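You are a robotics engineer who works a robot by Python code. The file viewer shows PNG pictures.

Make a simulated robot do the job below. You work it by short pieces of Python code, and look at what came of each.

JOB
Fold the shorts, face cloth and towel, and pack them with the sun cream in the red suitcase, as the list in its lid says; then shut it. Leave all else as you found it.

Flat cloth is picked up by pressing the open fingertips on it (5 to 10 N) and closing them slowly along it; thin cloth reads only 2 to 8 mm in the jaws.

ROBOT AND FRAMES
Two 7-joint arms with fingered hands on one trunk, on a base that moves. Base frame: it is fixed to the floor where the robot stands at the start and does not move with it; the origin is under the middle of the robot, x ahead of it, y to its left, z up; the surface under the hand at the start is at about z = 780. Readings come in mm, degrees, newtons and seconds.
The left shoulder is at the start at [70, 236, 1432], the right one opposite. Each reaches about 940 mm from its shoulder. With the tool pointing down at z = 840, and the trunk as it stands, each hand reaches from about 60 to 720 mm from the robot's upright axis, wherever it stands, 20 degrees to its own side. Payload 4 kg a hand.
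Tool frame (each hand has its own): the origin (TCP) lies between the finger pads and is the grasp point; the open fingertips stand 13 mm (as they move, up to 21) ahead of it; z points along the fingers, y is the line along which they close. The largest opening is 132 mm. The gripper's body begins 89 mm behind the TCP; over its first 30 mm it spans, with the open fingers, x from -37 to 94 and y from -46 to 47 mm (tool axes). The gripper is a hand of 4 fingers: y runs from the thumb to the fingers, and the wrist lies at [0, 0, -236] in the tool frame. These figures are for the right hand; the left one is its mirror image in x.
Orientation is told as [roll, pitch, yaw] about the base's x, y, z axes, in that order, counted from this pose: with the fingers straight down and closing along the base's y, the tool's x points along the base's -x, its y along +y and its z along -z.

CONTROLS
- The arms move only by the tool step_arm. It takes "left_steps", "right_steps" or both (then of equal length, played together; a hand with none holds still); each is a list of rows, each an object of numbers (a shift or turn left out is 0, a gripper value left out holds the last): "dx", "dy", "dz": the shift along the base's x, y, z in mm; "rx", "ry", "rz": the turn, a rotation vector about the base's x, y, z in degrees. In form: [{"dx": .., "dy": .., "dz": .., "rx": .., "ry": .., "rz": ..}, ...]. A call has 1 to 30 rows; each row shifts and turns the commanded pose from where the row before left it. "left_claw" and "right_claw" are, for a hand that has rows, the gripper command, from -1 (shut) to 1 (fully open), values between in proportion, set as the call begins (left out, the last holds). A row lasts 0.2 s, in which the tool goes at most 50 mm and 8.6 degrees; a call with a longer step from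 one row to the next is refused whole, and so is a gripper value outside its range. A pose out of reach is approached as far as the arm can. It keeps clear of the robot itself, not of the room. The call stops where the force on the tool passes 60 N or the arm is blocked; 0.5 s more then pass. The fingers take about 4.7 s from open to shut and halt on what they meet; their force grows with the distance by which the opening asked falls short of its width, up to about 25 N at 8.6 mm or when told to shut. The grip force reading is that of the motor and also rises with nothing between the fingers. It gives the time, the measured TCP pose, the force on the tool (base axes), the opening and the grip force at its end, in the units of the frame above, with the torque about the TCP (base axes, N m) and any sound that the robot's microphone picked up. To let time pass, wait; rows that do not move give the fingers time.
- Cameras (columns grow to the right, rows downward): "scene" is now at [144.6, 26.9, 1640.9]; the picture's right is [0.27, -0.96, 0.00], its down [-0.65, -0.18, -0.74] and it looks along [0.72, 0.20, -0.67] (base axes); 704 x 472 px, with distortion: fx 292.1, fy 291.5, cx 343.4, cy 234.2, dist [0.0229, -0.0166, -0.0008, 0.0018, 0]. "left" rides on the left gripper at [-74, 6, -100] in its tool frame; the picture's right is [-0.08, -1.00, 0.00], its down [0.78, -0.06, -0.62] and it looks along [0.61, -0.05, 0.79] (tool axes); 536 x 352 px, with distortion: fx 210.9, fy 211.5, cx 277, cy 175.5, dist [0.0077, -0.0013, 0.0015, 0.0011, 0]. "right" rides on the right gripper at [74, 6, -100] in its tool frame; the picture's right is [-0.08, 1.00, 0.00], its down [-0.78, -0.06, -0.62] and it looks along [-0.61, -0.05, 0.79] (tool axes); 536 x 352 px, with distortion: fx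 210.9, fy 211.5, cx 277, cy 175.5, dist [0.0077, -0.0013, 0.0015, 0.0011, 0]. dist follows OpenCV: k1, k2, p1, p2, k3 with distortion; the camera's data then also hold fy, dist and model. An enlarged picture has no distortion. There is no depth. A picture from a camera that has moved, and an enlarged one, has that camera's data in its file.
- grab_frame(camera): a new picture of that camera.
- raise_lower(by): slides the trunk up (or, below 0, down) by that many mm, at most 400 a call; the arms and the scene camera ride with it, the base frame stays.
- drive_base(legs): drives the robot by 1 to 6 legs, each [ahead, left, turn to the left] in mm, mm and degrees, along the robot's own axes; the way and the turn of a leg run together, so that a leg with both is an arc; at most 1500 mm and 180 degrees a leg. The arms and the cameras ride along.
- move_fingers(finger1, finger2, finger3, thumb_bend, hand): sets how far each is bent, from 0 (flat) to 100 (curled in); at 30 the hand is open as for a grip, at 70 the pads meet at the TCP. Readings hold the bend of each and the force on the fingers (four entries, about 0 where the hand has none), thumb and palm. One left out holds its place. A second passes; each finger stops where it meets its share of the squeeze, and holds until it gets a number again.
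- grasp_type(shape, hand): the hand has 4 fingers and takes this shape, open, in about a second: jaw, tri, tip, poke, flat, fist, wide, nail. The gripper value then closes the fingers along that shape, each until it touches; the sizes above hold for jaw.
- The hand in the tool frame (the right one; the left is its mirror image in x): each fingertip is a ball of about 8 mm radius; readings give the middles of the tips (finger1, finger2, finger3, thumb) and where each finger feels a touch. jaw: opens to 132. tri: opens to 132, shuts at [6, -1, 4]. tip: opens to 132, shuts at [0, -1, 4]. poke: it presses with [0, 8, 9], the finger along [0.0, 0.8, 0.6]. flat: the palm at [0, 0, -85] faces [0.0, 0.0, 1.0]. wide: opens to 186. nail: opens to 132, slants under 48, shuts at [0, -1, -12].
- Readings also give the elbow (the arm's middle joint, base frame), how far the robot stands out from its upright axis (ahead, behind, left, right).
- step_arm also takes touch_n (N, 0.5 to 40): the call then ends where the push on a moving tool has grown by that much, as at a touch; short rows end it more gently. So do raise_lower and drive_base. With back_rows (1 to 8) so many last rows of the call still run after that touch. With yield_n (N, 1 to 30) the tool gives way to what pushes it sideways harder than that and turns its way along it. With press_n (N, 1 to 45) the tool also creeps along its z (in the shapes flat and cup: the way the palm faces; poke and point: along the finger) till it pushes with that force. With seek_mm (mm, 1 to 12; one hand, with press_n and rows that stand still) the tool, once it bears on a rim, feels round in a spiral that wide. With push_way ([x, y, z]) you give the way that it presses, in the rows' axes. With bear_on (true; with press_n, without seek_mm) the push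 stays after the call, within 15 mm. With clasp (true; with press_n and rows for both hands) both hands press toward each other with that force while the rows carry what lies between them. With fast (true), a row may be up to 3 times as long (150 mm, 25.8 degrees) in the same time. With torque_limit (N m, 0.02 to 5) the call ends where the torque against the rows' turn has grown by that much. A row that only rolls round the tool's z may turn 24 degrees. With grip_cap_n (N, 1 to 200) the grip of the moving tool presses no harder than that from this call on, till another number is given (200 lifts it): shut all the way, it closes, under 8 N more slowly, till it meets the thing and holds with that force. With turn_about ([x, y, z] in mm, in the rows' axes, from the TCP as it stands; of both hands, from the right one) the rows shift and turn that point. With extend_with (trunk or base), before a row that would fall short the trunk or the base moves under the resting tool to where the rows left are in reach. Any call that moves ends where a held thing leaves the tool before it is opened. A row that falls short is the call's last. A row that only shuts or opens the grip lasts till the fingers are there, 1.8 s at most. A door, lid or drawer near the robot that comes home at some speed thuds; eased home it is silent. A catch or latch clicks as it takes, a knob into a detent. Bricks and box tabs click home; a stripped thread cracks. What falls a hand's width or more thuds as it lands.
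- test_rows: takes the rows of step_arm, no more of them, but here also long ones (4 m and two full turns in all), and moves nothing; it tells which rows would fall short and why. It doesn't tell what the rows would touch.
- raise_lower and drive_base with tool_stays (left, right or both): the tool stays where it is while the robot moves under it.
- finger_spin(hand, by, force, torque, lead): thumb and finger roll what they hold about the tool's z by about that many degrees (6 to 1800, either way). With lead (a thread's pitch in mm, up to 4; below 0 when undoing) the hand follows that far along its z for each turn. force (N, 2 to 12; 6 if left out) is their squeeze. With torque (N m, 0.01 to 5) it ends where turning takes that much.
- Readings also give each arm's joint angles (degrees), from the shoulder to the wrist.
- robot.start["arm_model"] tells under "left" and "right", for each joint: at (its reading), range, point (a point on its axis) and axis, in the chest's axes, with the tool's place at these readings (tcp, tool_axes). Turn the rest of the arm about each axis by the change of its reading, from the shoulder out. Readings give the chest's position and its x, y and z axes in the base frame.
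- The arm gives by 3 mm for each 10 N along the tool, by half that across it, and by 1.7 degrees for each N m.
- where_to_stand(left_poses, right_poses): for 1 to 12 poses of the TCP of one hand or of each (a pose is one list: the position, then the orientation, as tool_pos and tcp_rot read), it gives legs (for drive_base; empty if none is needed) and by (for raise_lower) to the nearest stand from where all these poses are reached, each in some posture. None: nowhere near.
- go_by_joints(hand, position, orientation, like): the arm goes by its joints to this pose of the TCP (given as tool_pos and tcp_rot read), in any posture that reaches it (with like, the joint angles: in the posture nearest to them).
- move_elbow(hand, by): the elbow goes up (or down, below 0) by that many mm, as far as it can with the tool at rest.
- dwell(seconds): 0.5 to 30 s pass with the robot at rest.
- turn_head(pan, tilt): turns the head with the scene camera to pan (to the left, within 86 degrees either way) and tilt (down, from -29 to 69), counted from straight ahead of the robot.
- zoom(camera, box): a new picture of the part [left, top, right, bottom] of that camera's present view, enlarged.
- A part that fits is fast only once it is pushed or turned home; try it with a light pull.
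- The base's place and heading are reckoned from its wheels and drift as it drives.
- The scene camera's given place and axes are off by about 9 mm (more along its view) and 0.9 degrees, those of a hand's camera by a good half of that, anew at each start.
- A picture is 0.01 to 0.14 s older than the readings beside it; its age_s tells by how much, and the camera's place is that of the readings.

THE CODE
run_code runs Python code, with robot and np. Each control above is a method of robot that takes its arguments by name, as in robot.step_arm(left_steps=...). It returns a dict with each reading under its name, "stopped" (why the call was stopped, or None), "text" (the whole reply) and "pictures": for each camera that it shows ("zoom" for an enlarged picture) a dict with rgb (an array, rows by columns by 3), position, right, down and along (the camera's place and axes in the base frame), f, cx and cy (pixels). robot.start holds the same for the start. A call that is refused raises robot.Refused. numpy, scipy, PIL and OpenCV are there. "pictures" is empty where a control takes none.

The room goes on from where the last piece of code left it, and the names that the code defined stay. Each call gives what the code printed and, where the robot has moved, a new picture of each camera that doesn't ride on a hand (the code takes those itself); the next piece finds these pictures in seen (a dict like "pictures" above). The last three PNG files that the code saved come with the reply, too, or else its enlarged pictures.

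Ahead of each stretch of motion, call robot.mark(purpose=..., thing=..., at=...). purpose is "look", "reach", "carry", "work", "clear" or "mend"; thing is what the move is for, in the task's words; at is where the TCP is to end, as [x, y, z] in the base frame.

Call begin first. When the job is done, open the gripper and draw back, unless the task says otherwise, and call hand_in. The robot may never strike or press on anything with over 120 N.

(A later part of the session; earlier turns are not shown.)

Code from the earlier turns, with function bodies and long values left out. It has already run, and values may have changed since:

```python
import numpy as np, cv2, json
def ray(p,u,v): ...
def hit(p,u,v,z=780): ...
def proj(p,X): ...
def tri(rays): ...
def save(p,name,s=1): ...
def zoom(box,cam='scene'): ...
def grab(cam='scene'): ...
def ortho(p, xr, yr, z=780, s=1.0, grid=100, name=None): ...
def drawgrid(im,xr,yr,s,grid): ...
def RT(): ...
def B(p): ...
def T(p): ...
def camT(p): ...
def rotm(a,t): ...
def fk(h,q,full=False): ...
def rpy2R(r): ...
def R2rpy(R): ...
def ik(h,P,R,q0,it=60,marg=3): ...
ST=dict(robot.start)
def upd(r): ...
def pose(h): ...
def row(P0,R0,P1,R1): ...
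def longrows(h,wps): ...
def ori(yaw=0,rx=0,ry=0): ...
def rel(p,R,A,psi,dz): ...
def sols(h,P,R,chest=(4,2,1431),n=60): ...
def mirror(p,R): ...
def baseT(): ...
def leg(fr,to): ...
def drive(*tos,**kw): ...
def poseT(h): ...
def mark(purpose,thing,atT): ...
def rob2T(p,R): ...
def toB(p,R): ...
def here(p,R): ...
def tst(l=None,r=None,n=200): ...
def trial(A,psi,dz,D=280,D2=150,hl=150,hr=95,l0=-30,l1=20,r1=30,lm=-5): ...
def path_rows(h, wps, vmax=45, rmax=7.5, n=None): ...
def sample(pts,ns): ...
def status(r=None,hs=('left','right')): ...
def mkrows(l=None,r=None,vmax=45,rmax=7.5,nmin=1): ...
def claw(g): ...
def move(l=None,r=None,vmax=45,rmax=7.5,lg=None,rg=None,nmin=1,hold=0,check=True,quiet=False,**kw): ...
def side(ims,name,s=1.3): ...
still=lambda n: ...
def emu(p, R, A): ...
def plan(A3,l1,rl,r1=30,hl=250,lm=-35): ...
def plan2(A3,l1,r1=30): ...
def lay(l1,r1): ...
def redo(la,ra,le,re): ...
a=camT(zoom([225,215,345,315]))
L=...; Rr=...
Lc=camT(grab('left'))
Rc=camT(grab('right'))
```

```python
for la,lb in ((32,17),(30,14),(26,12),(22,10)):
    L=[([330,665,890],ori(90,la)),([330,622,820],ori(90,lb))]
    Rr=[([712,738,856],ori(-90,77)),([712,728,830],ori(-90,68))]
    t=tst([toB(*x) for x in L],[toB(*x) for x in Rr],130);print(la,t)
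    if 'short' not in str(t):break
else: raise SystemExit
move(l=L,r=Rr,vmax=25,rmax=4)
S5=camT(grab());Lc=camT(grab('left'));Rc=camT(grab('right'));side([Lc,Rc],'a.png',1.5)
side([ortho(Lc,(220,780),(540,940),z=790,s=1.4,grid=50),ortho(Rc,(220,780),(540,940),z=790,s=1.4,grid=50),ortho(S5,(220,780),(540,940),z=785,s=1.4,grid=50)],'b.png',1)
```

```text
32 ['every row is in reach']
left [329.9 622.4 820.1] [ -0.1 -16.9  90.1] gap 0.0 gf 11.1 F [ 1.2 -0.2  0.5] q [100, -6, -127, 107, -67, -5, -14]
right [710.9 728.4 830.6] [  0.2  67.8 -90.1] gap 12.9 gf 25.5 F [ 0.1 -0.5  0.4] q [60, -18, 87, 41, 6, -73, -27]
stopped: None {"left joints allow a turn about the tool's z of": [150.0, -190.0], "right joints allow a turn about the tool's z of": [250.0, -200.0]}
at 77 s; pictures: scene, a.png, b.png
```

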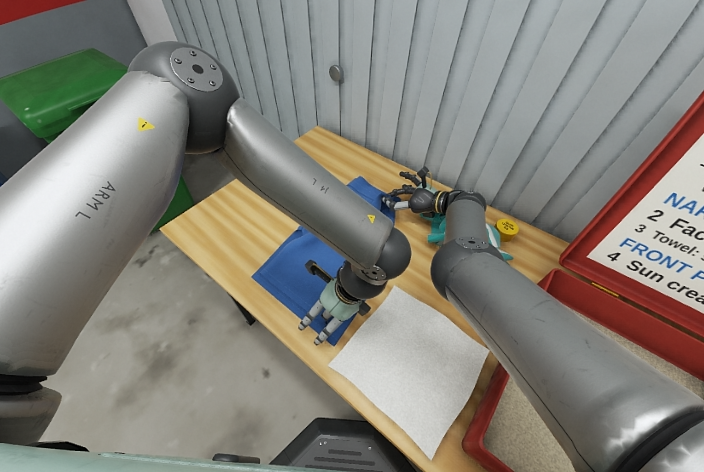

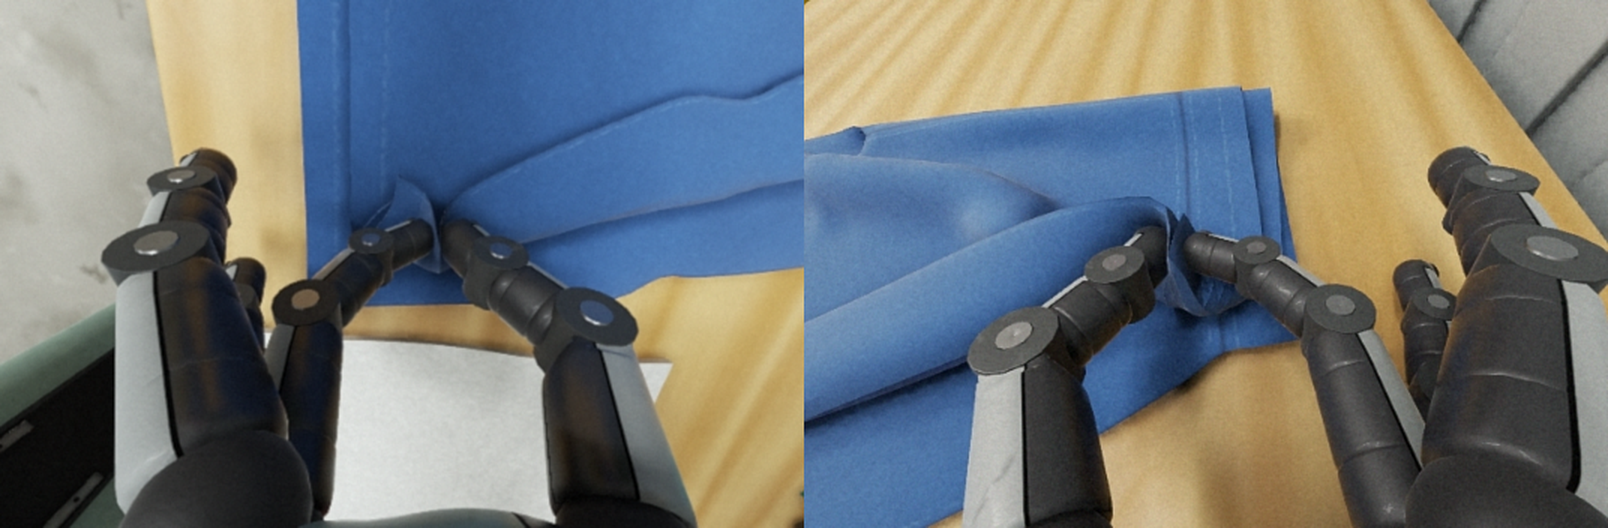

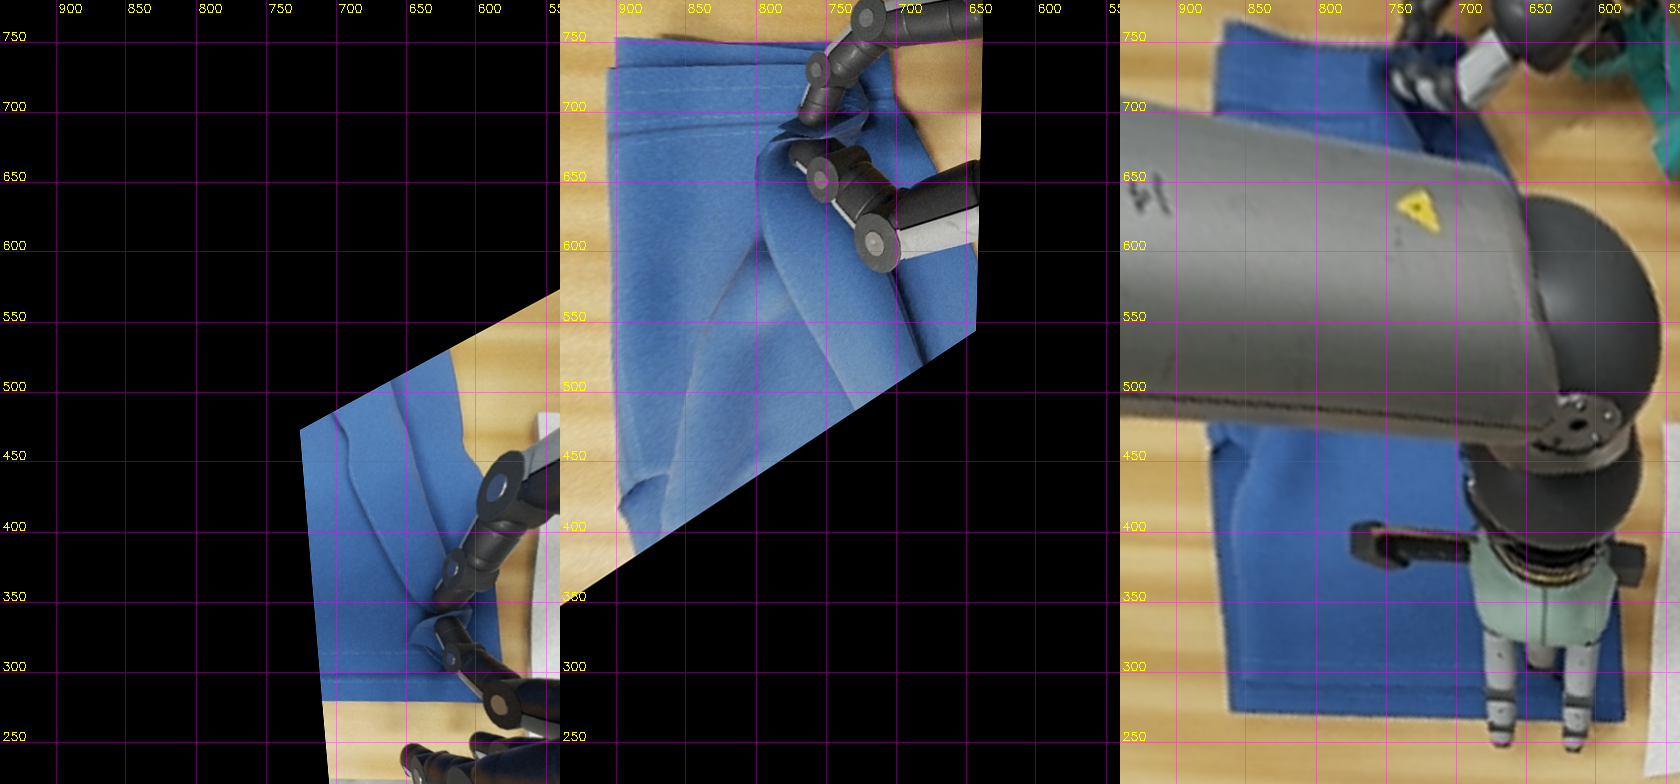

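```python
mark('work','shorts',[712,722,830])
move(l=[([319,616,816],ori(90,13))],r=[([713,722,828],ori(-90,68))],vmax=10,quiet=True)
mark('clear','shorts',[712,700,850])
r=upd(robot.step_arm(left_steps=still(9),right_steps=still(9),left_claw=claw(56),right_claw=claw(56)));status(r)
print(ST['left_fingertips'],ST['right_fingertips'])
S5=camT(grab());Lc=camT(grab('left'));Rc=camT(grab('right'));side([Lc,Rc],'a.png',1.5)
```

```text
left [319.1 616.1 816.1] [  0.3 -13.1  89.6] gap 55.4 gf 0.0 F [ 0.8 -0.4  0.4] q [99, -3, -127, 109, -64, -6, -16]
right [712.8 721.6 827.6] [  0.   67.8 -89.9] gap 56.2 gf 0.1 F [ 0.2 -0.5  0.4] q [60, -16, 87, 40, 5, -73, -27]
stopped: None {'left_mean force': [1.17, -0.01, 0.49], 'right_mean force': [0.21, -0.39, 0.36], "left joints allow a turn about the tool's z of": [160.0, -190.0], "right joints allow a turn about the tool's z of": [240.0, -200.0]}
[[-23.5, 102.0, -11.2], [-0.2, 35.2, 6.9], [23.7, 100.7, -11.1], [-0.1, -37.9, 4.1]] [[23.6, 98.5, -8.9], [0.1, 36.3, 5.0], [-23.2, 98.9, -8.9], [0.0, -37.9, 3.1]]
at 80 s; pictures: scene, a.png
```

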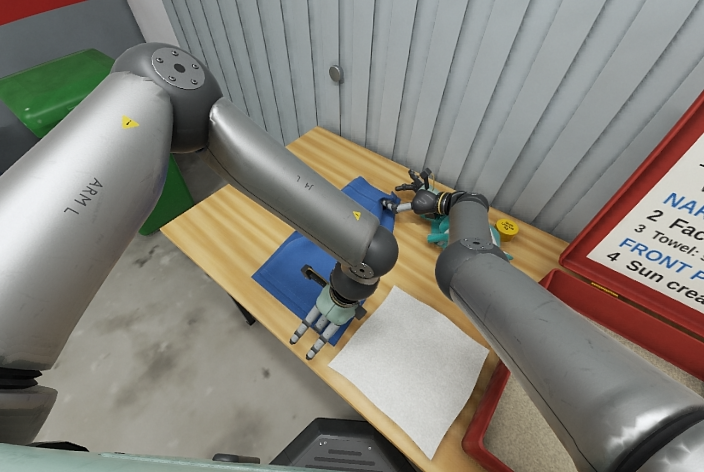

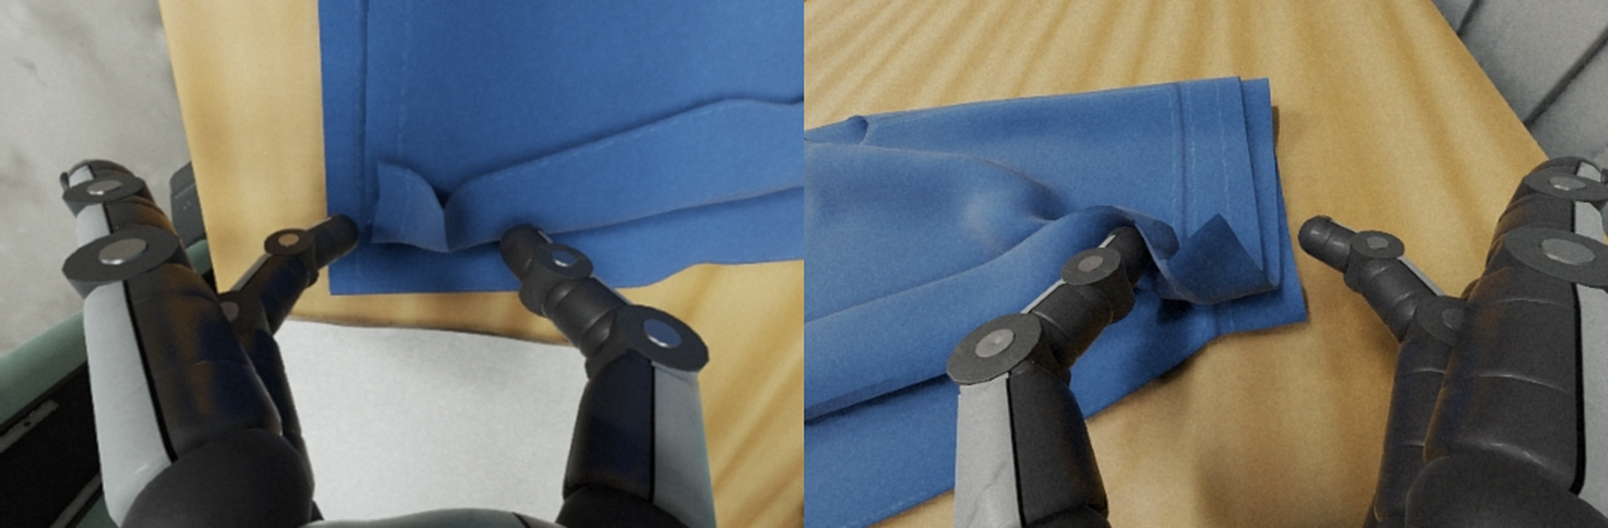

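```python
mark('reach','shorts',[628,790,855])
L=[([322,616,845],ori(90,10)),([378,700,855],ori(90+15,0))]
Rr=[([713,698,850],ori(-90,60)),([630,785,858],ori(-90+15,30))]
move(l=L,r=Rr,vmax=30,rmax=6,lg=100,rg=100)
print(ST['left_fingertips'],ST['right_fingertips'])
S5=camT(grab());Lc=camT(grab('left'));Rc=camT(grab('right'));side([Lc,Rc],'a.png',1.5)
side([ortho(Lc,(220,780),(540,940),z=790,s=1.4,grid=50),ortho(Rc,(220,780),(540,940),z=790,s=1.4,grid=50),ortho(S5,(220,780),(540,940),z=785,s=1.4,grid=50)],'b.png',1)
```

```text
left [378.1 699.8 855.6] [ -0.3   0.2 105.2] gap 98.3 gf 0.1 F [-0.   0.3 -0.1] q [102, 16, -124, 100, -58, 6, -26]
right [629.5 785.4 858.6] [  8.4  28.7 -72.9] gap 98.3 gf 0.0 F [-0.5 -0.7  0.1] q [49, -11, 6, 46, -39, -72, 61]
stopped: None {"left joints allow a turn about the tool's z of": [150.0, -210.0], "right joints allow a turn about the tool's z of": [50.0, -360.0]}
[[-23.5, 102.0, -11.2], [0.3, 57.9, 5.3], [23.7, 100.7, -11.1], [0.2, -59.1, 3.8]] [[23.6, 98.5, -8.9], [0.0, 57.6, 5.9], [-23.2, 98.9, -8.9], [0.4, -58.5, 4.3]]
at 84 s; pictures: scene, a.png, b.png
```

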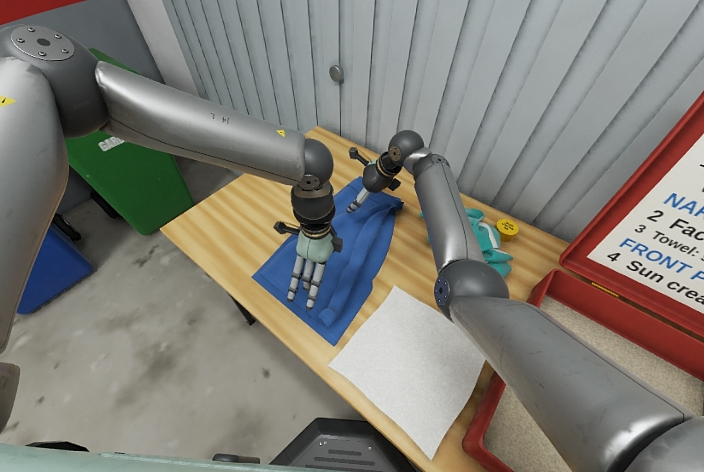

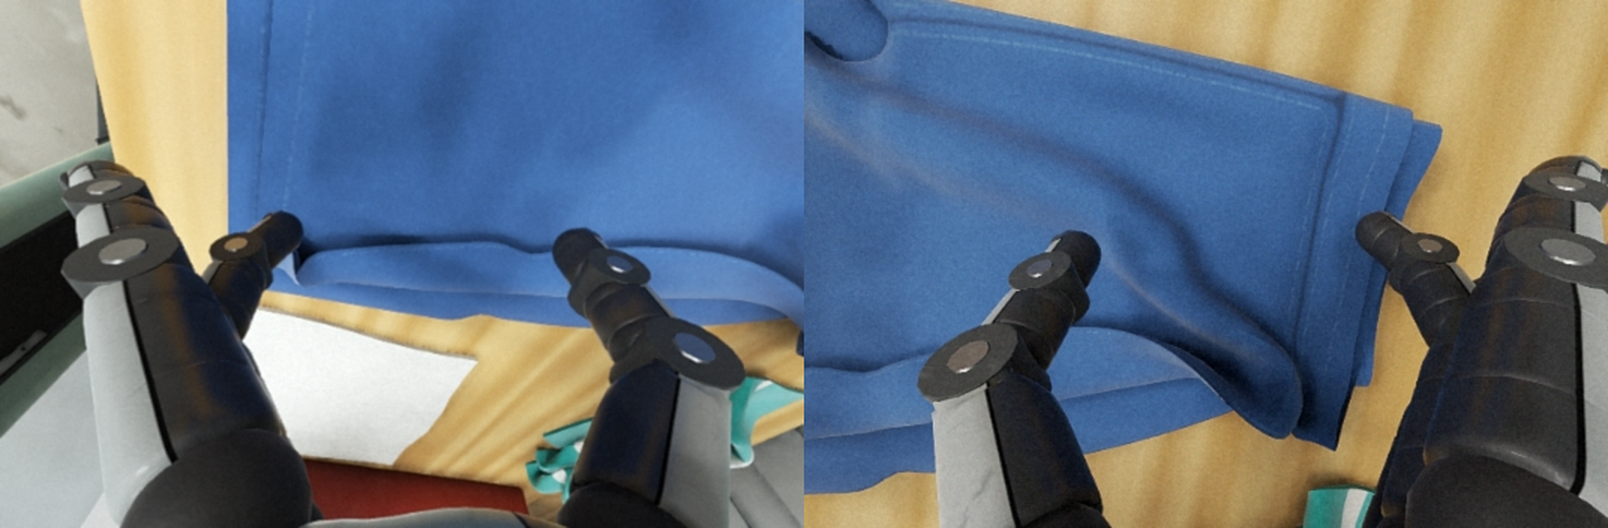

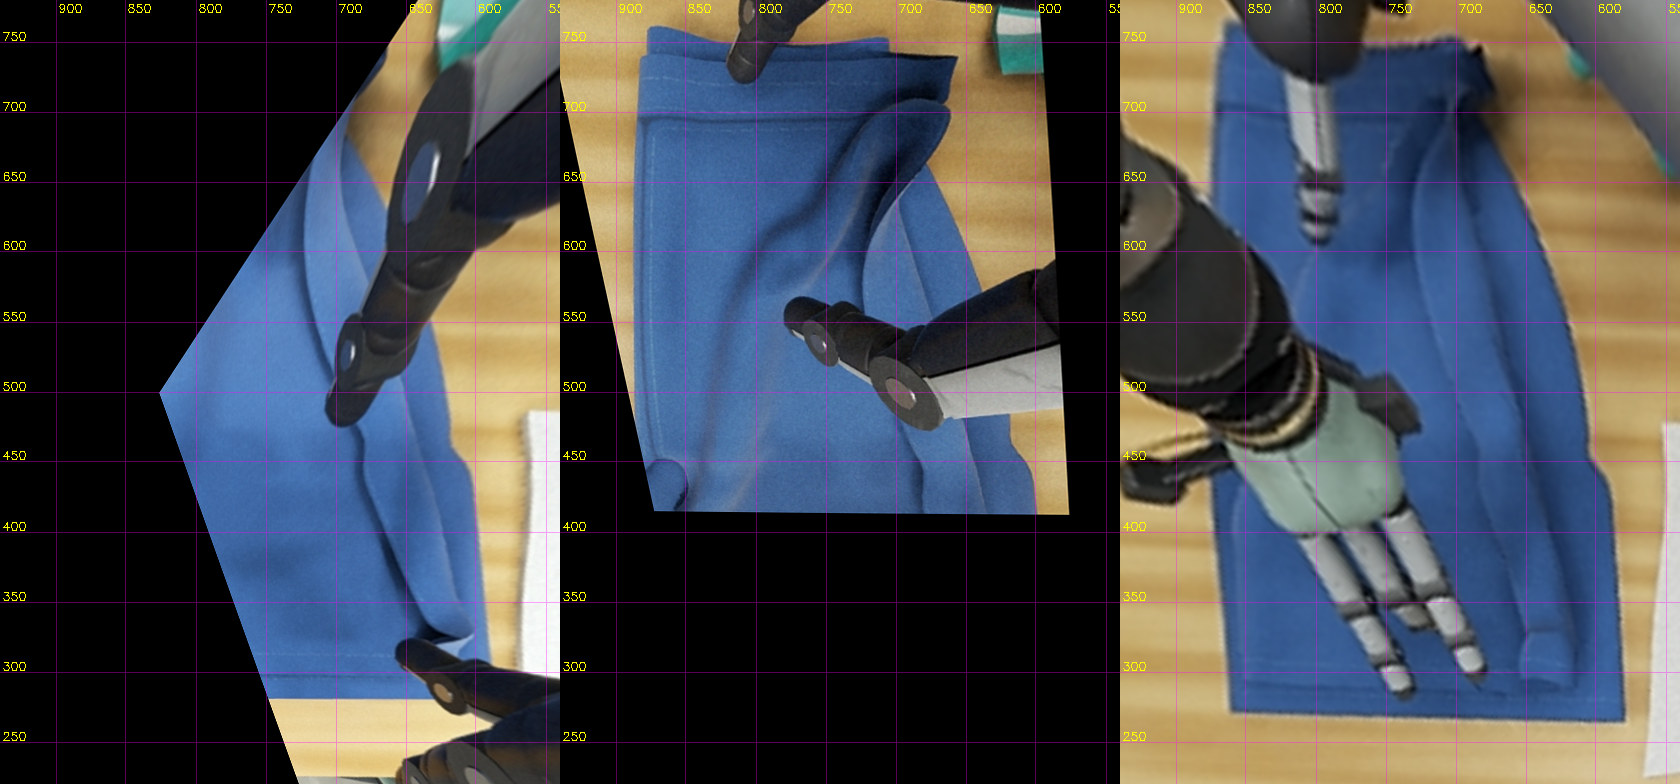

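```python
RL=ori(105,0);RRr=rotm([0,0,1],np.radians(12))@ori(-90,28)
d=np.array([.25,-.968,0])
L=[([376,686,808],RL),([376,686,799],RL),(np.array([376,686,799])+d*96,RL)]
Rr=[([572,740,808],RRr),([572,740,799],RRr),(np.array([572,740,799])+d*105,RRr)]
t=tst([toB(*x) for x in L],[toB(*x) for x in Rr],200);print(t)
assert 'short' not in str(t)
mark('work','shorts',[598,638,799])
move(l=L[:1],r=Rr[:1],vmax=25,quiet=True)
r=upd(robot.step_arm(left_steps=still(5),right_steps=still(5),press_n=1.5,push_way=[0,0,-1]));status(r)
Lc=camT(grab('left'));Rc=camT(grab('right'));side([Lc,Rc],'a.png',1.5)
```

```text
['every row is in reach']
left [376.4 685.7 805. ] [  0.   -0.2 105.2] gap 98.3 gf 0.1 F [ 0.1  0.2 -0.2] q [97, 12, -127, 96, -54, 3, -26]
right [572.6 740.2 804.2] [  0.2  28.1 -78.2] gap 98.3 gf 0.1 F [0.  0.  0.2] q [37, -14, 12, 58, -46, -80, 65]
stopped: None {'left_mean force': [0.03, 0.16, -0.2], 'right_mean force': [-0.12, -0.13, -0.06], "left joints allow a turn about the tool's z of": [150.0, -210.0], "right joints allow a turn about the tool's z of": [10.0, -360.0]}
at 88 s; pictures: scene, a.png
```

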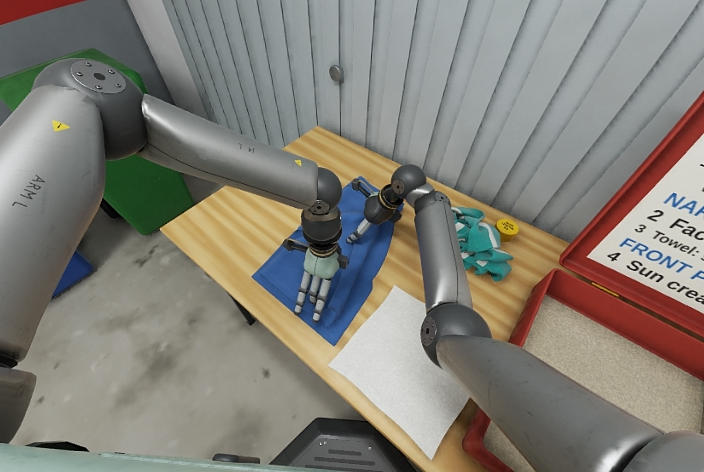

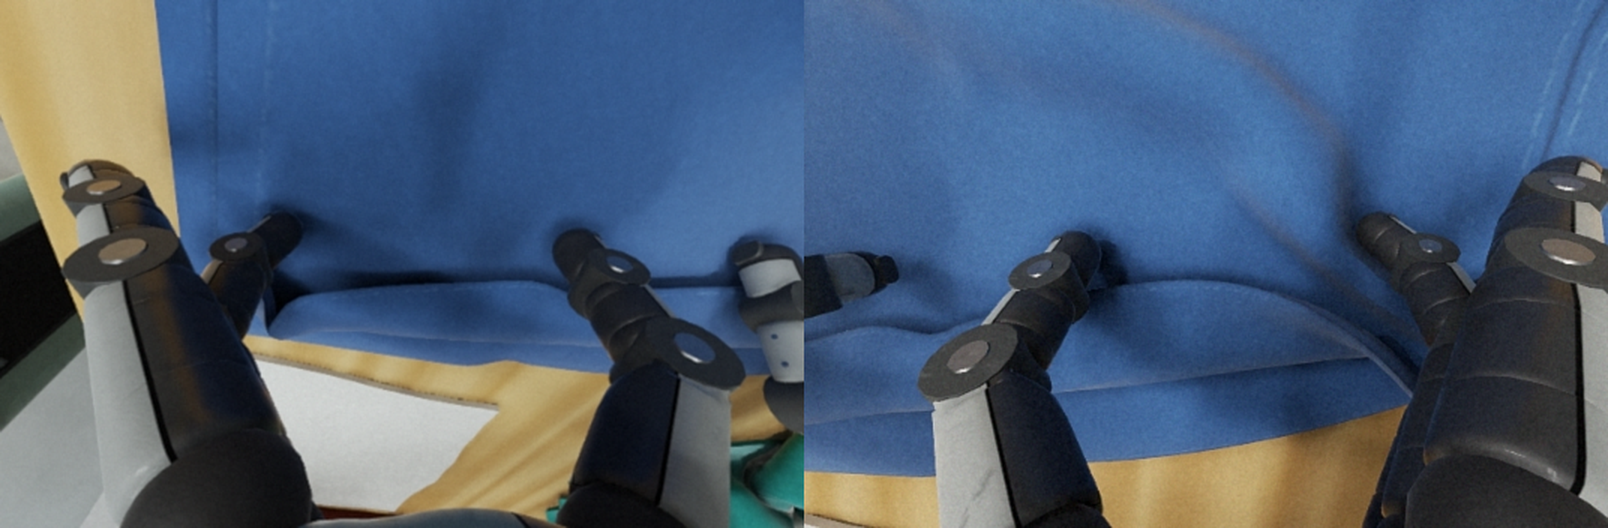

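```python
pl=np.array([376,686,801.]);pr=np.array([572,740,800.5])
r=move(l=[(pl,RL),(pl+d*96,RL)],r=[(pr,RRr),(pr+d*105,RRr)],vmax=9)
S5=camT(grab());Lc=camT(grab('left'));Rc=camT(grab('right'));side([Lc,Rc],'a.png',1.5)
side([ortho(Lc,(220,780),(540,940),z=790,s=1.4,grid=50),ortho(Rc,(220,780),(540,940),z=790,s=1.4,grid=50),ortho(S5,(220,780),(540,940),z=785,s=1.4,grid=50)],'b.png',1)
```

```text
left [400.4 592.6 800.8] [  0.2   0.2 104.8] gap 98.3 gf 0.0 F [ 0.   0.2 -0.1] q [93, 0, -122, 92, -58, 3, -19]
right [598.2 638.3 801.2] [ -0.3  28.1 -77.9] gap 100.6 gf 0.1 F [-0.6 -0.4 -0.1] q [35, -16, 34, 66, -68, -92, 68]
stopped: None {"left joints allow a turn about the tool's z of": [170.0, -200.0], "right joints allow a turn about the tool's z of": [0.0, -260.0]}
at 91 s; pictures: scene, a.png, b.png
```

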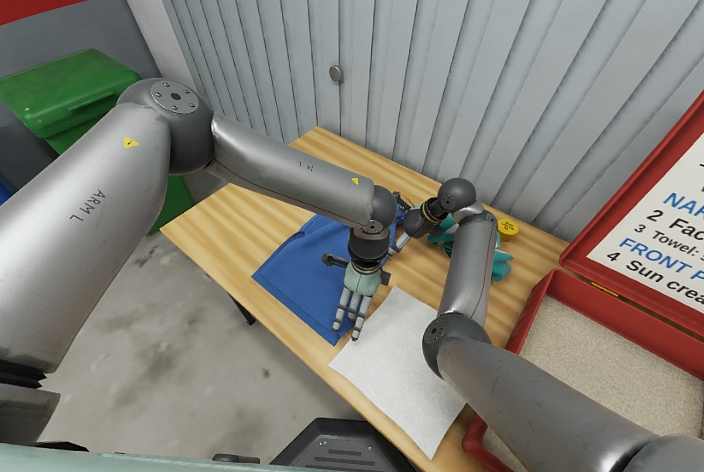

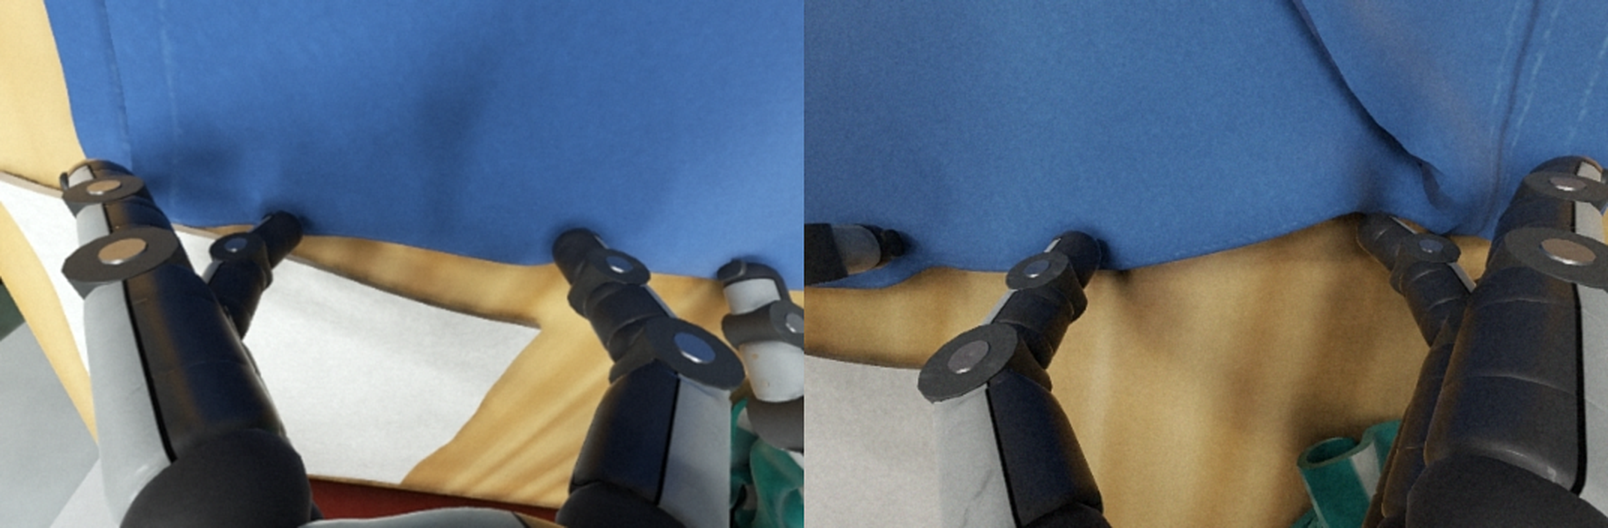

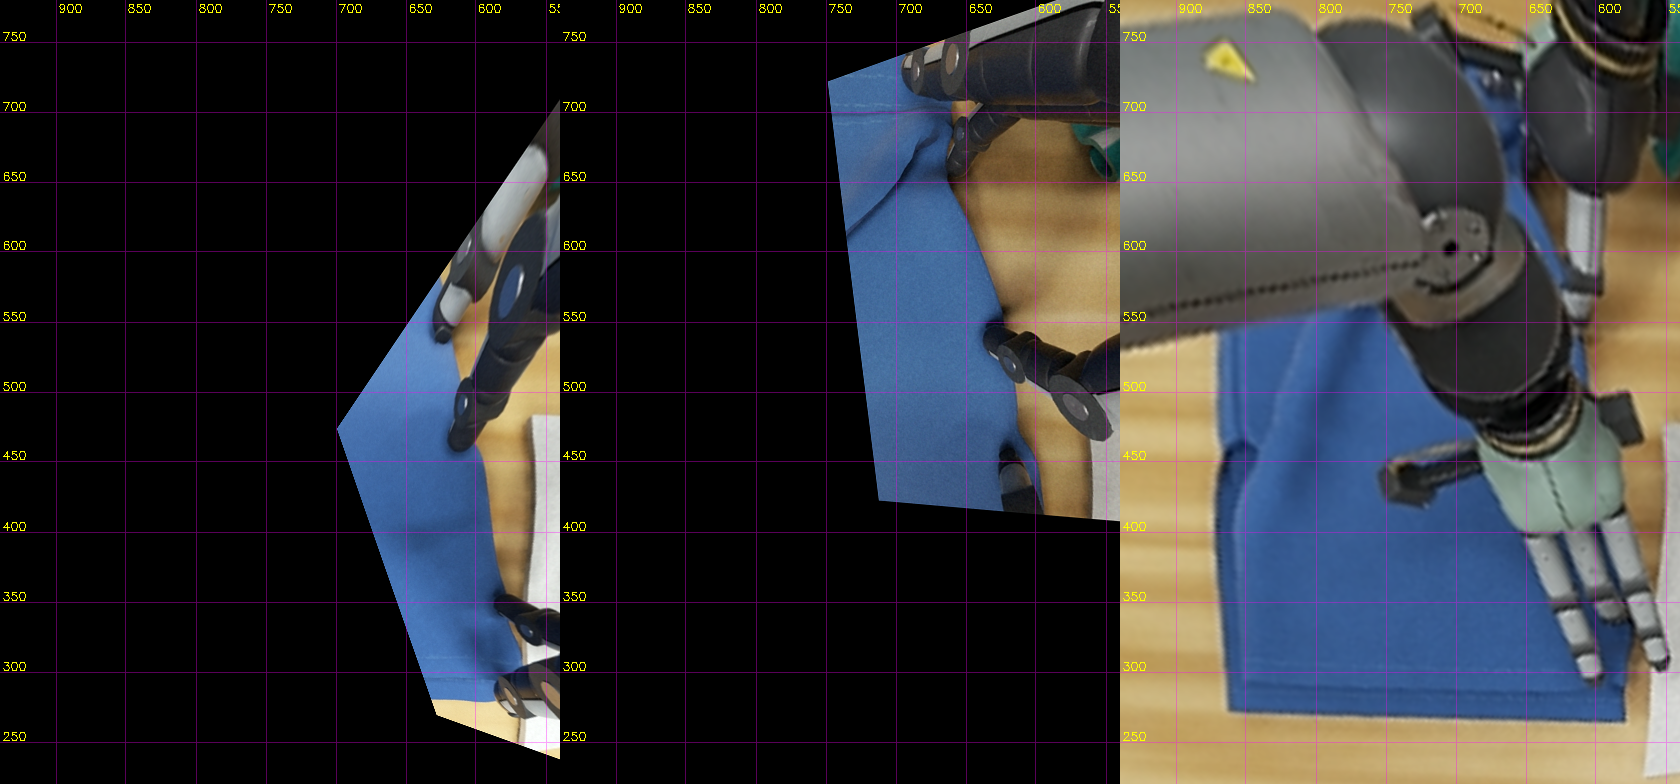

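```python
mark('clear','shorts',[598,560,930])
pl,Rl=rob2T([480,190,950],ori(80,0));pr,Rr_=rob2T([600,-235,930],ori(-100,0))
move(l=[([400,592,840],RL),(pl,Rl)],r=[([598,632,845],RRr),(pr,Rr_)],vmax=40,lg=52,rg=52)
mark('reach','shorts',[720,716,860])
drive((50,800,0))
S6=camT(grab());
a=camT(zoom([250,170,480,400]));save(a,'a.png',1.5)
ortho(a,(200,820),(520,960),z=785,s=1.6,grid=50,name='o0.png');status()
```

```text
Traceback (most recent call last):
  File "code45", line 4, in <module>
    move(l=[([400,592,840],RL),(pl,Rl)],r=[([598,632,845],RRr),(pr,Rr_)],vmax=40,lg=52,rg=52)
    ~~~~^^^^^^^^^^^^^^^^^^^^^^^^^^^^^^^^^^^^^^^^^^^^^^^^^^^^^^^^^^^^^^^^^^^^^^^^^^^^^^^^^^^^^
  File "code19", line 37, in move
    if 'fall short' in t: raise RuntimeError(t)
                          ^^^^^^^^^^^^^^^^^^^^^
RuntimeError: right hand would fall short: row 2, 3, 4, 5, 6, 7, 8, 9 (row 2: the arm would meet the robot's body; short by 22.0 mm and 0.0 degrees; another posture of the arm reaches the last pose; with extend_with the robot looks for a place from which the rows are in reach)
left fingertips at the last pose, as now bent (base frame): [[-4.0, 789.0, 961.0], [44.0, 798.0, 945.0], [25.0, 753.0, 961.0], [135.0, 871.0, 947.0]]
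right fingertips at the last pose, as now bent (base frame): [[551.0, 723.0, 939.0], [534.0, 679.0, 925.0], [580.0, 687.0, 939.0], [442.0, 605.0, 925.0]]
at 91 s; pictures: scene
```

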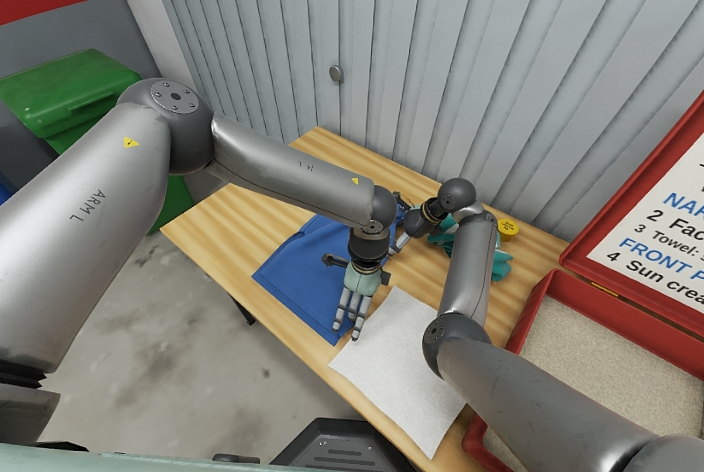

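```python
def chestrel(): return np.array([4,2,ST['chest position'][2]])
for pp,RR in [([600,-200,950],ori(90)),([668,-84,795],ori(90)),([560,-84,1000],ori(90,0,-45)),([600,-84,840],ori(90,0,-80))]:
    print(pp,R2rpy(RR).round(),RR[:,2].round(2))
    s=[x for x in sols('right',pp,RR,chest=chestrel(),n=80) if x[0][1]<90]
    for q,el in s[::max(1,len(s)//6)]: print('  ',q.round(),el.round())
for w in ([([598,632,845],RRr)],[([604,622,845],RRr)],[([610,605,850],RRr)]):
    print(tst(r=[toB(*x) for x in w]))
```

```text
[600, -200, 950] [ 0.  0. 90.] [ 0.  0. -1.]
   [  99.   30. -105.   80.  -81.    9.  -40.] [ 384. -381. 1302.]
   [ 101.   29. -109.   81.  -79.   11.  -39.] [ 384. -379. 1312.]
   [ 102.   29. -111.   81.  -77.   13.  -38.] [ 383. -377. 1318.]
   [ 104.   28. -114.   82.  -74.   15.  -37.] [ 383. -374. 1328.]
   [ 114.   23. -133.   86.  -59.   24.  -29.] [ 378. -351. 1377.]
   [ 119.   19. -142.   88.  -49.   29.  -24.] [ 374. -332. 1401.]
   [ 120.   18. -144.   88.  -47.   29.  -23.] [ 374. -328. 1405.]
   [ 120.   18. -144.   88.  -47.   29.  -23.] [ 374. -328. 1405.]
[668, -84, 795] [ 0.  0. 90.] [ 0.  0. -1.]
   [  41.  -10.  -11.   54.    3.  -96. -169.] [ 319. -171. 1025.]
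   [  42.   -9.   -7.   52.  -18.  -96. -150.] [ 324. -178. 1029.]
   [ 43. -11. -15.  50.  30. -95. 169.] [ 324. -159. 1035.]
   [ 55. -20.  -1.  29.  66. -79. 131.] [ 355. -117. 1099.]
   [  78.  -10. -112.   14.  -73.   16.  -61.] [ 397. -147. 1178.]
   [ 78. -20. 111.  20.  71.  19.  85.] [ 398. -144. 1184.]
   [  90.   -5. -144.   44.  -46.   35.  -26.] [ 414. -185. 1235.]
[560, -84, 1000] [-45.   0.  90.] [ 0.71  0.   -0.71]
   [  15.   -1.  -16.  126.  -51. -102. -116.] [ 190. -219.  934.]
   [  17.    9.  -26.  127.  -28. -100. -125.] [ 201. -275.  941.]
   [  31.   25.  -53.  127.   24. -100. -147.] [ 255. -362.  995.]
   [  59.   30.  -88.  124.   74. -105. -166.] [ 340. -384. 1099.]
   [ 104.   22. -110.  124.  -80.  -41.   13.] [ 395. -340. 1334.]
   [ 110.   20. -116.  124.  -75.  -39.   14.] [ 391. -328. 1362.]
   [ 129.    5. -138.  126.  -51.  -32.   22.] [ 356. -244. 1461.]
[600, -84, 840] [-80.   0.  90.] [ 0.98  0.   -0.17]
   [-13.  -8. -20.  99.  20.  -6. 169.] [  25. -176.  921.]
   [   4.   15.  -52.   96.   49.  -17. -169.] [ 112. -302.  921.]
   [-15. -16. -11.  99.  10.  -4. 162.] [  15. -132.  933.]
   [-16. -20.  -8.  99.   6.  -4. 159.] [  14. -113.  940.]
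   [  15.   22.  -69.   94.   61.  -25. -160.] [ 167. -335.  941.]
   [  29.   25.  -90.   92.   73.  -36. -151.] [ 231. -352.  975.]
   [  81.    4. -144.   97.  -41.  -94.    5.] [ 410. -243. 1184.]
["right hand would fall short: row 1 (row 1: the arm would meet the robot's body; short by 22.0 mm and 0.0 degrees; another posture of the arm reaches the last pose; with extend_with the robot looks for"]
["right hand would fall short: row 1 (row 1: the arm would meet the robot's body; short by 24.0 mm and 0.0 degrees; another posture of the arm reaches the last pose; with extend_with the robot looks for"]
["right hand would fall short: row 1 (row 1: the arm would meet the robot's body; short by 38.0 mm and 0.0 degrees; another posture of the arm reaches the last pose; with extend_with the robot looks for"]
at 91 s; pictures: scene
```

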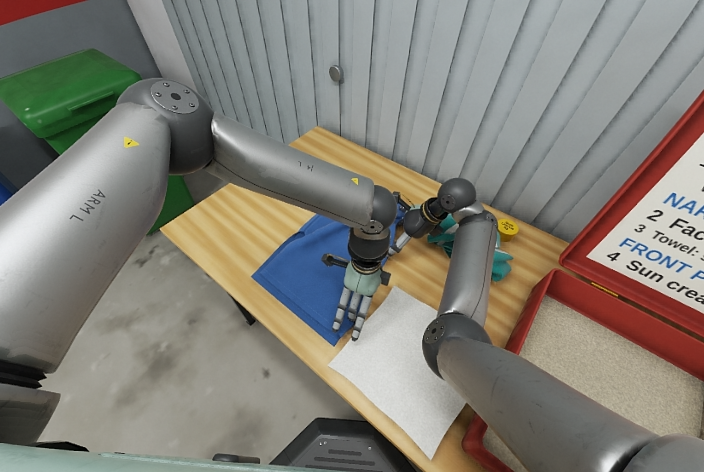

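```python
mark('clear','shorts',[598,638,920])
r=upd(robot.raise_lower(by=120));status(r)
def gobj(h,pT,RTt,like):
    r=upd(robot.go_by_joints(hand=h,position=[float(x) for x in B(pT)],orientation=[float(x) for x in R2rpy(RT()@RTt)],like=[float(x) for x in like]));status(r,[h]);return r
pp,RR=[560,-170,930],ori(90)
s=[x for x in sols('right',pp,RR,chest=chestrel(),n=80) if x[0][1]<90]
for q,el in s[::max(1,len(s)//8)]: print('  ',q.round(),el.round())
mark('reach','shorts',[720,716,860])
pl,Rl=rob2T([560,170,930],ori(90))
move(l=[(pl,Rl)],lg=50)
gobj('right',*rob2T(pp,RR),like=[85,28,-105,80,-72,8,-45])
```

```text
left [401.1 592.3 920.2] [  0.3   0.2 104.8] gap 98.3 gf 0.0 F [ 0.1  0.2 -0.1] q [94, 0, -123, 92, -57, 3, -18]
right [598.3 638.  920.1] [ -0.4  28.1 -77.9] gap 100.6 gf 0.1 F [-0.4 -0.9 -0.1] q [35, -16, 34, 66, -68, -92, 68]
stopped: None 
   [  20.   -4.   -5.   91.   -6. -111. -169.] [ 217. -209. 1066.]
   [  20.   -4.   -4.   91.   -7. -111. -168.] [ 217. -207. 1066.]
   [  20.   -5.   -2.   91.  -11. -111. -165.] [ 217. -202. 1067.]
   [  20.   -7.    1.   91.  -20. -112. -160.] [ 218. -192. 1068.]
   [ 74.  29. -88.  79. -81. -13. -41.] [ 376. -377. 1293.]
   [ 74.  29. -90.  80. -80. -12. -40.] [ 377. -377. 1296.]
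   [  80.   29. -100.   81.  -75.   -6.  -38.] [ 384. -375. 1322.]
   [  87.   27. -111.   83.  -67.   -0.  -34.] [ 391. -368. 1352.]
   [  92.   25. -121.   85.  -60.    5.  -29.] [ 396. -358. 1380.]
   [ 101.   19. -137.   87.  -47.   12.  -22.] [ 403. -330. 1422.]
   [ 104.   16. -144.   88.  -41.   15.  -17.] [ 405. -312. 1440.]
left [369.2 814.5 930.9] [-1.000e-01  0.000e+00  1.242e+02] gap 48.4 gf 0.0 F [-0.   0.3 -0.5] q [96, 25, -125, 88, -57, 6, -27]
stopped: None {"left joints allow a turn about the tool's z of": [150.0, -210.0]}
right [562.1 534.3 930.3] [ 1.000e-01 -2.000e-01  1.245e+02] gap 100.6 gf 0.0 F [-0.3 -0.5 -0.4] q [86, 28, -109, 85, -69, -1, -33]
stopped: None
at 100 s; pictures: scene
```

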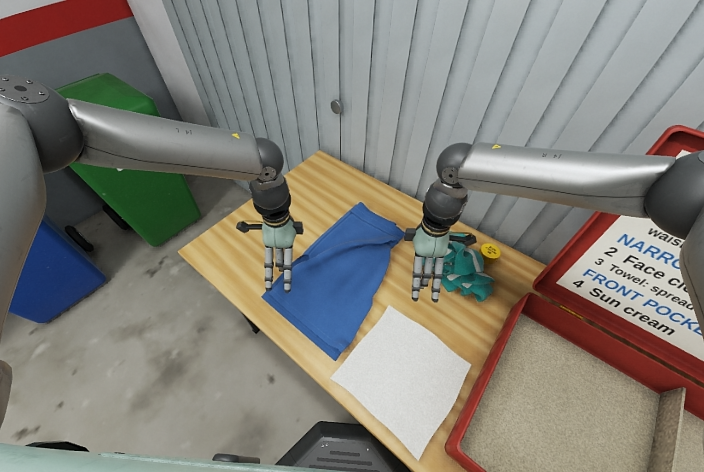

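```python
a=camT(zoom([240,185,440,375]));save(a,'a.png',1.5)
ortho(a,(200,820),(520,960),z=785,s=1.6,grid=50,name='o0.png')
drive((110,795,0));status()
S6=camT(grab());Lc=camT(grab('left'));Rc=camT(grab('right'))
side([ortho(p,(220,800),(540,940),z=787,s=1.4,grid=50) for p in (Lc,Rc,S6)],'b.png',1)
```

```text
drive [[233.9, 393.4, -34.5]] -> [1.025e+02 7.962e+02 1.000e-01] None
left [658.3 970.5 930. ] [-0.1 -0.1 90. ] gap 49.9 gf 0.0 F [0.6 0.  0.1] q [96, 25, -125, 88, -57, 6, -27]
right [660.5 630.6 929. ] [ 0.2 -0.  90.4] gap 100.6 gf 0.0 F [-0.1 -0.2  0. ] q [86, 28, -109, 85, -69, -1, -33]
at 103 s; pictures: scene, a.png, o0.png, b.png
```

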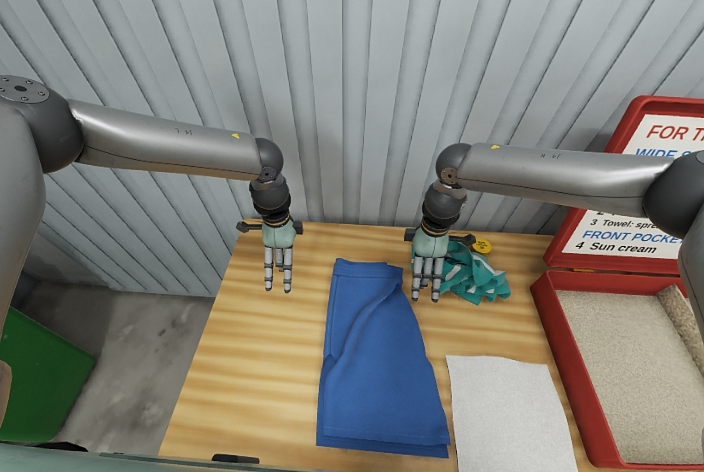

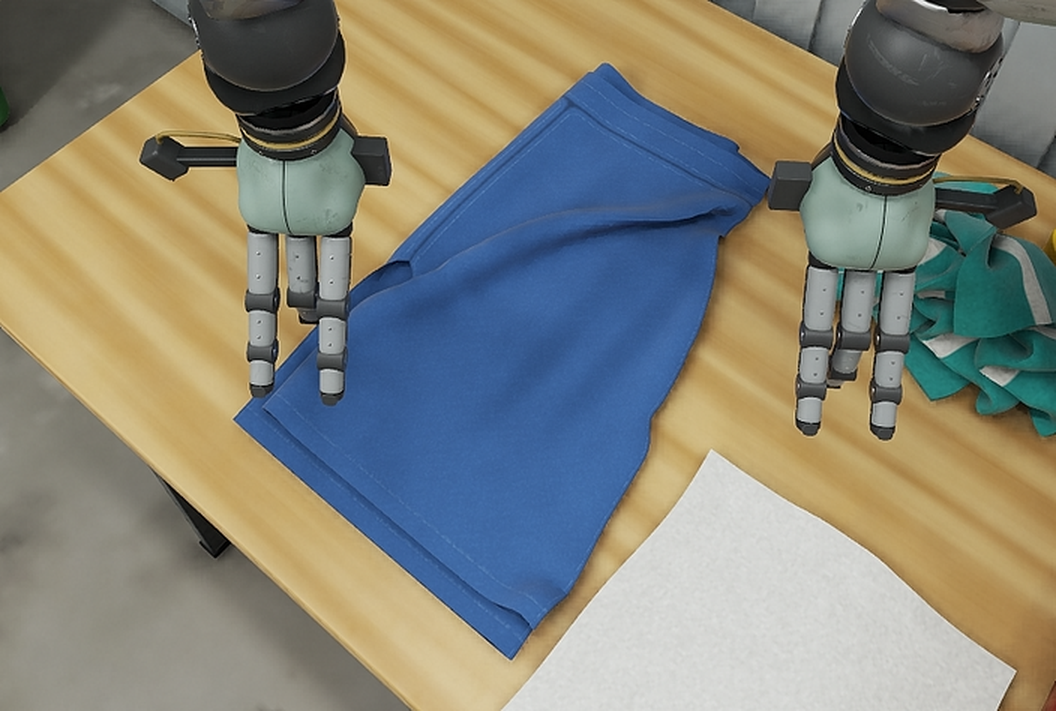

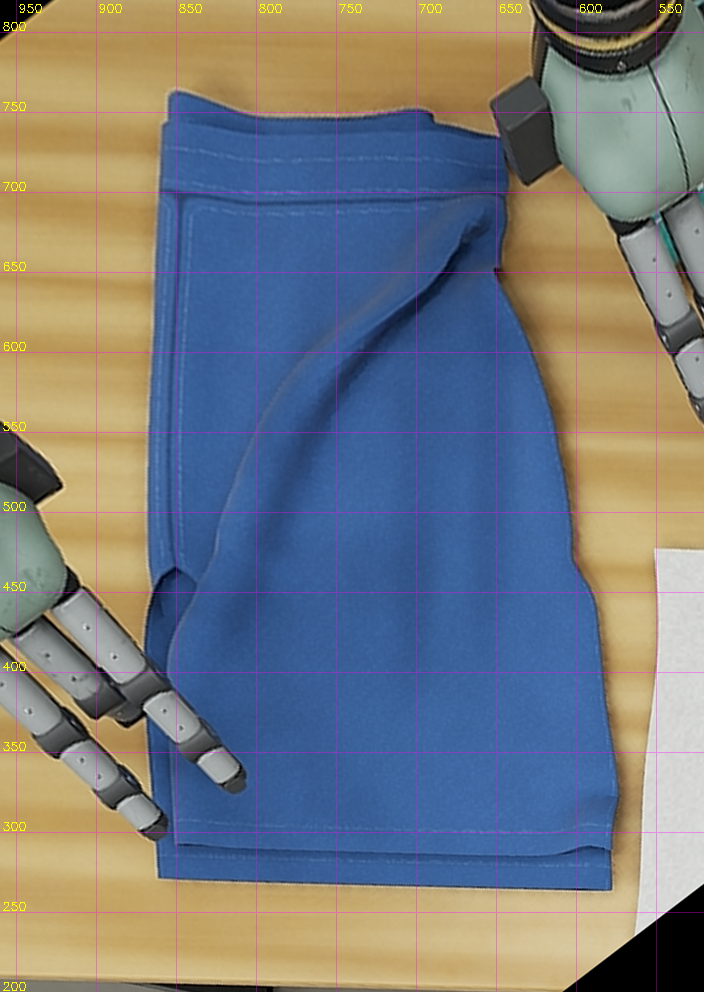

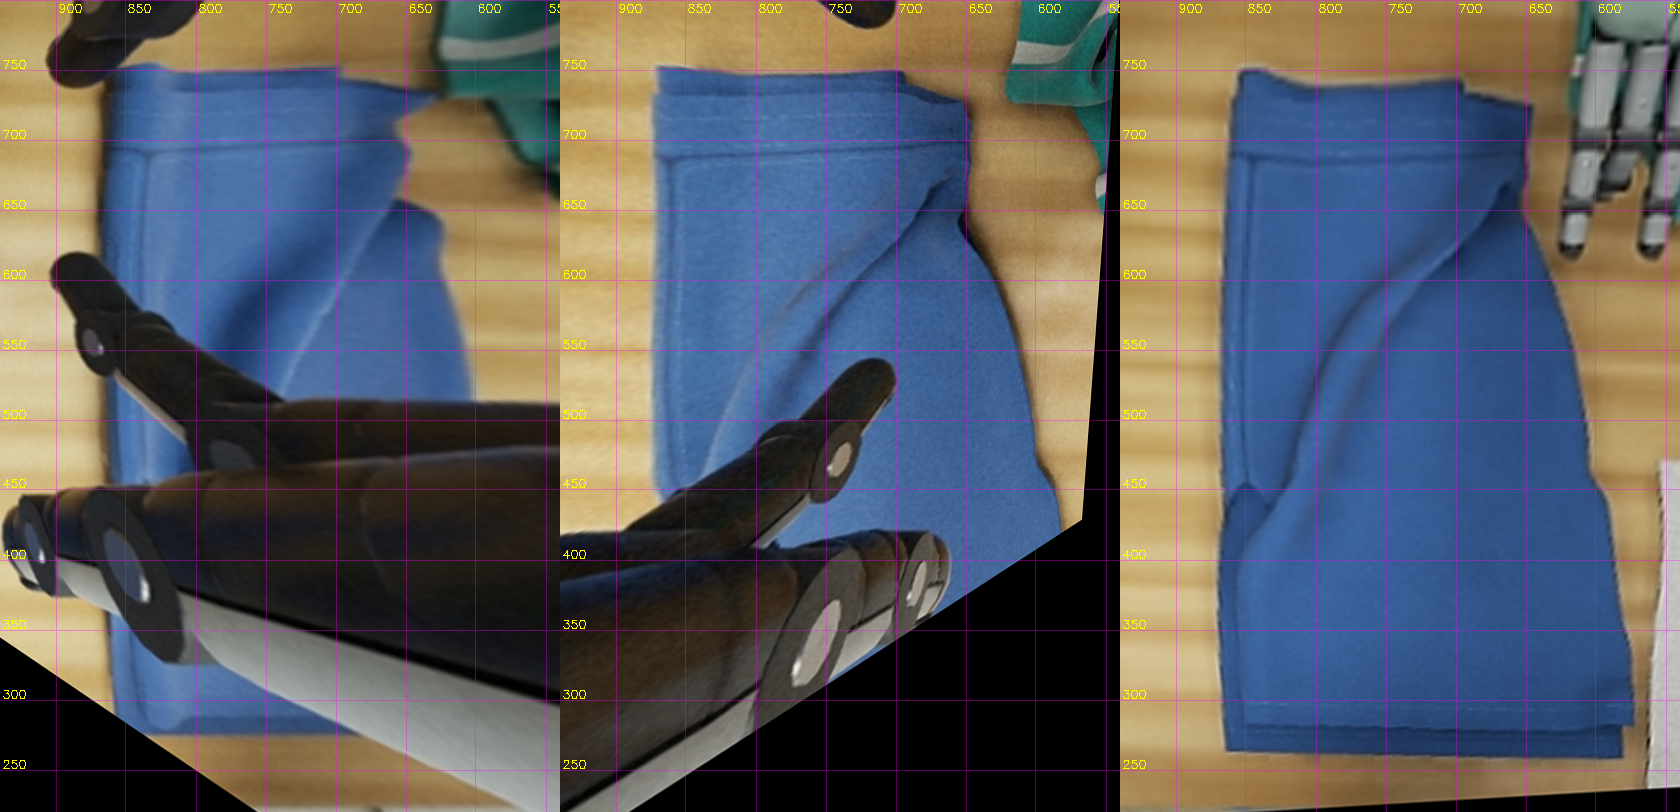

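```python
for h in ('left','right'): upd(robot.grasp_type(shape='jaw',hand=h))
Rw=ori(90,0,3)   # thumb (far side) a little lower
print(Rw[:,1].round(3))
b=baseT();A2=(b[0]-150,b[1],b[2])
vl,vr=851,709
L=[toB([713,vl,830],Rw),toB([711,vl,795],Rw),toB([660,vl,915],ori(90)),toB([583,vl,975],ori(90)),emu([433,vl,975],ori(90),A2),emu([370,vl,915],ori(90),A2),emu([338,vl,810],ori(90),A2),emu([260,vl,802],ori(90),A2)]
Rr=[(p+B([0,vr-vl,0]),R) for p,R in L]
print(tst(L,Rr,250))
```

```text
[-0.999  0.     0.052]
['every row is in reach']
at 105 s; pictures: scene
```

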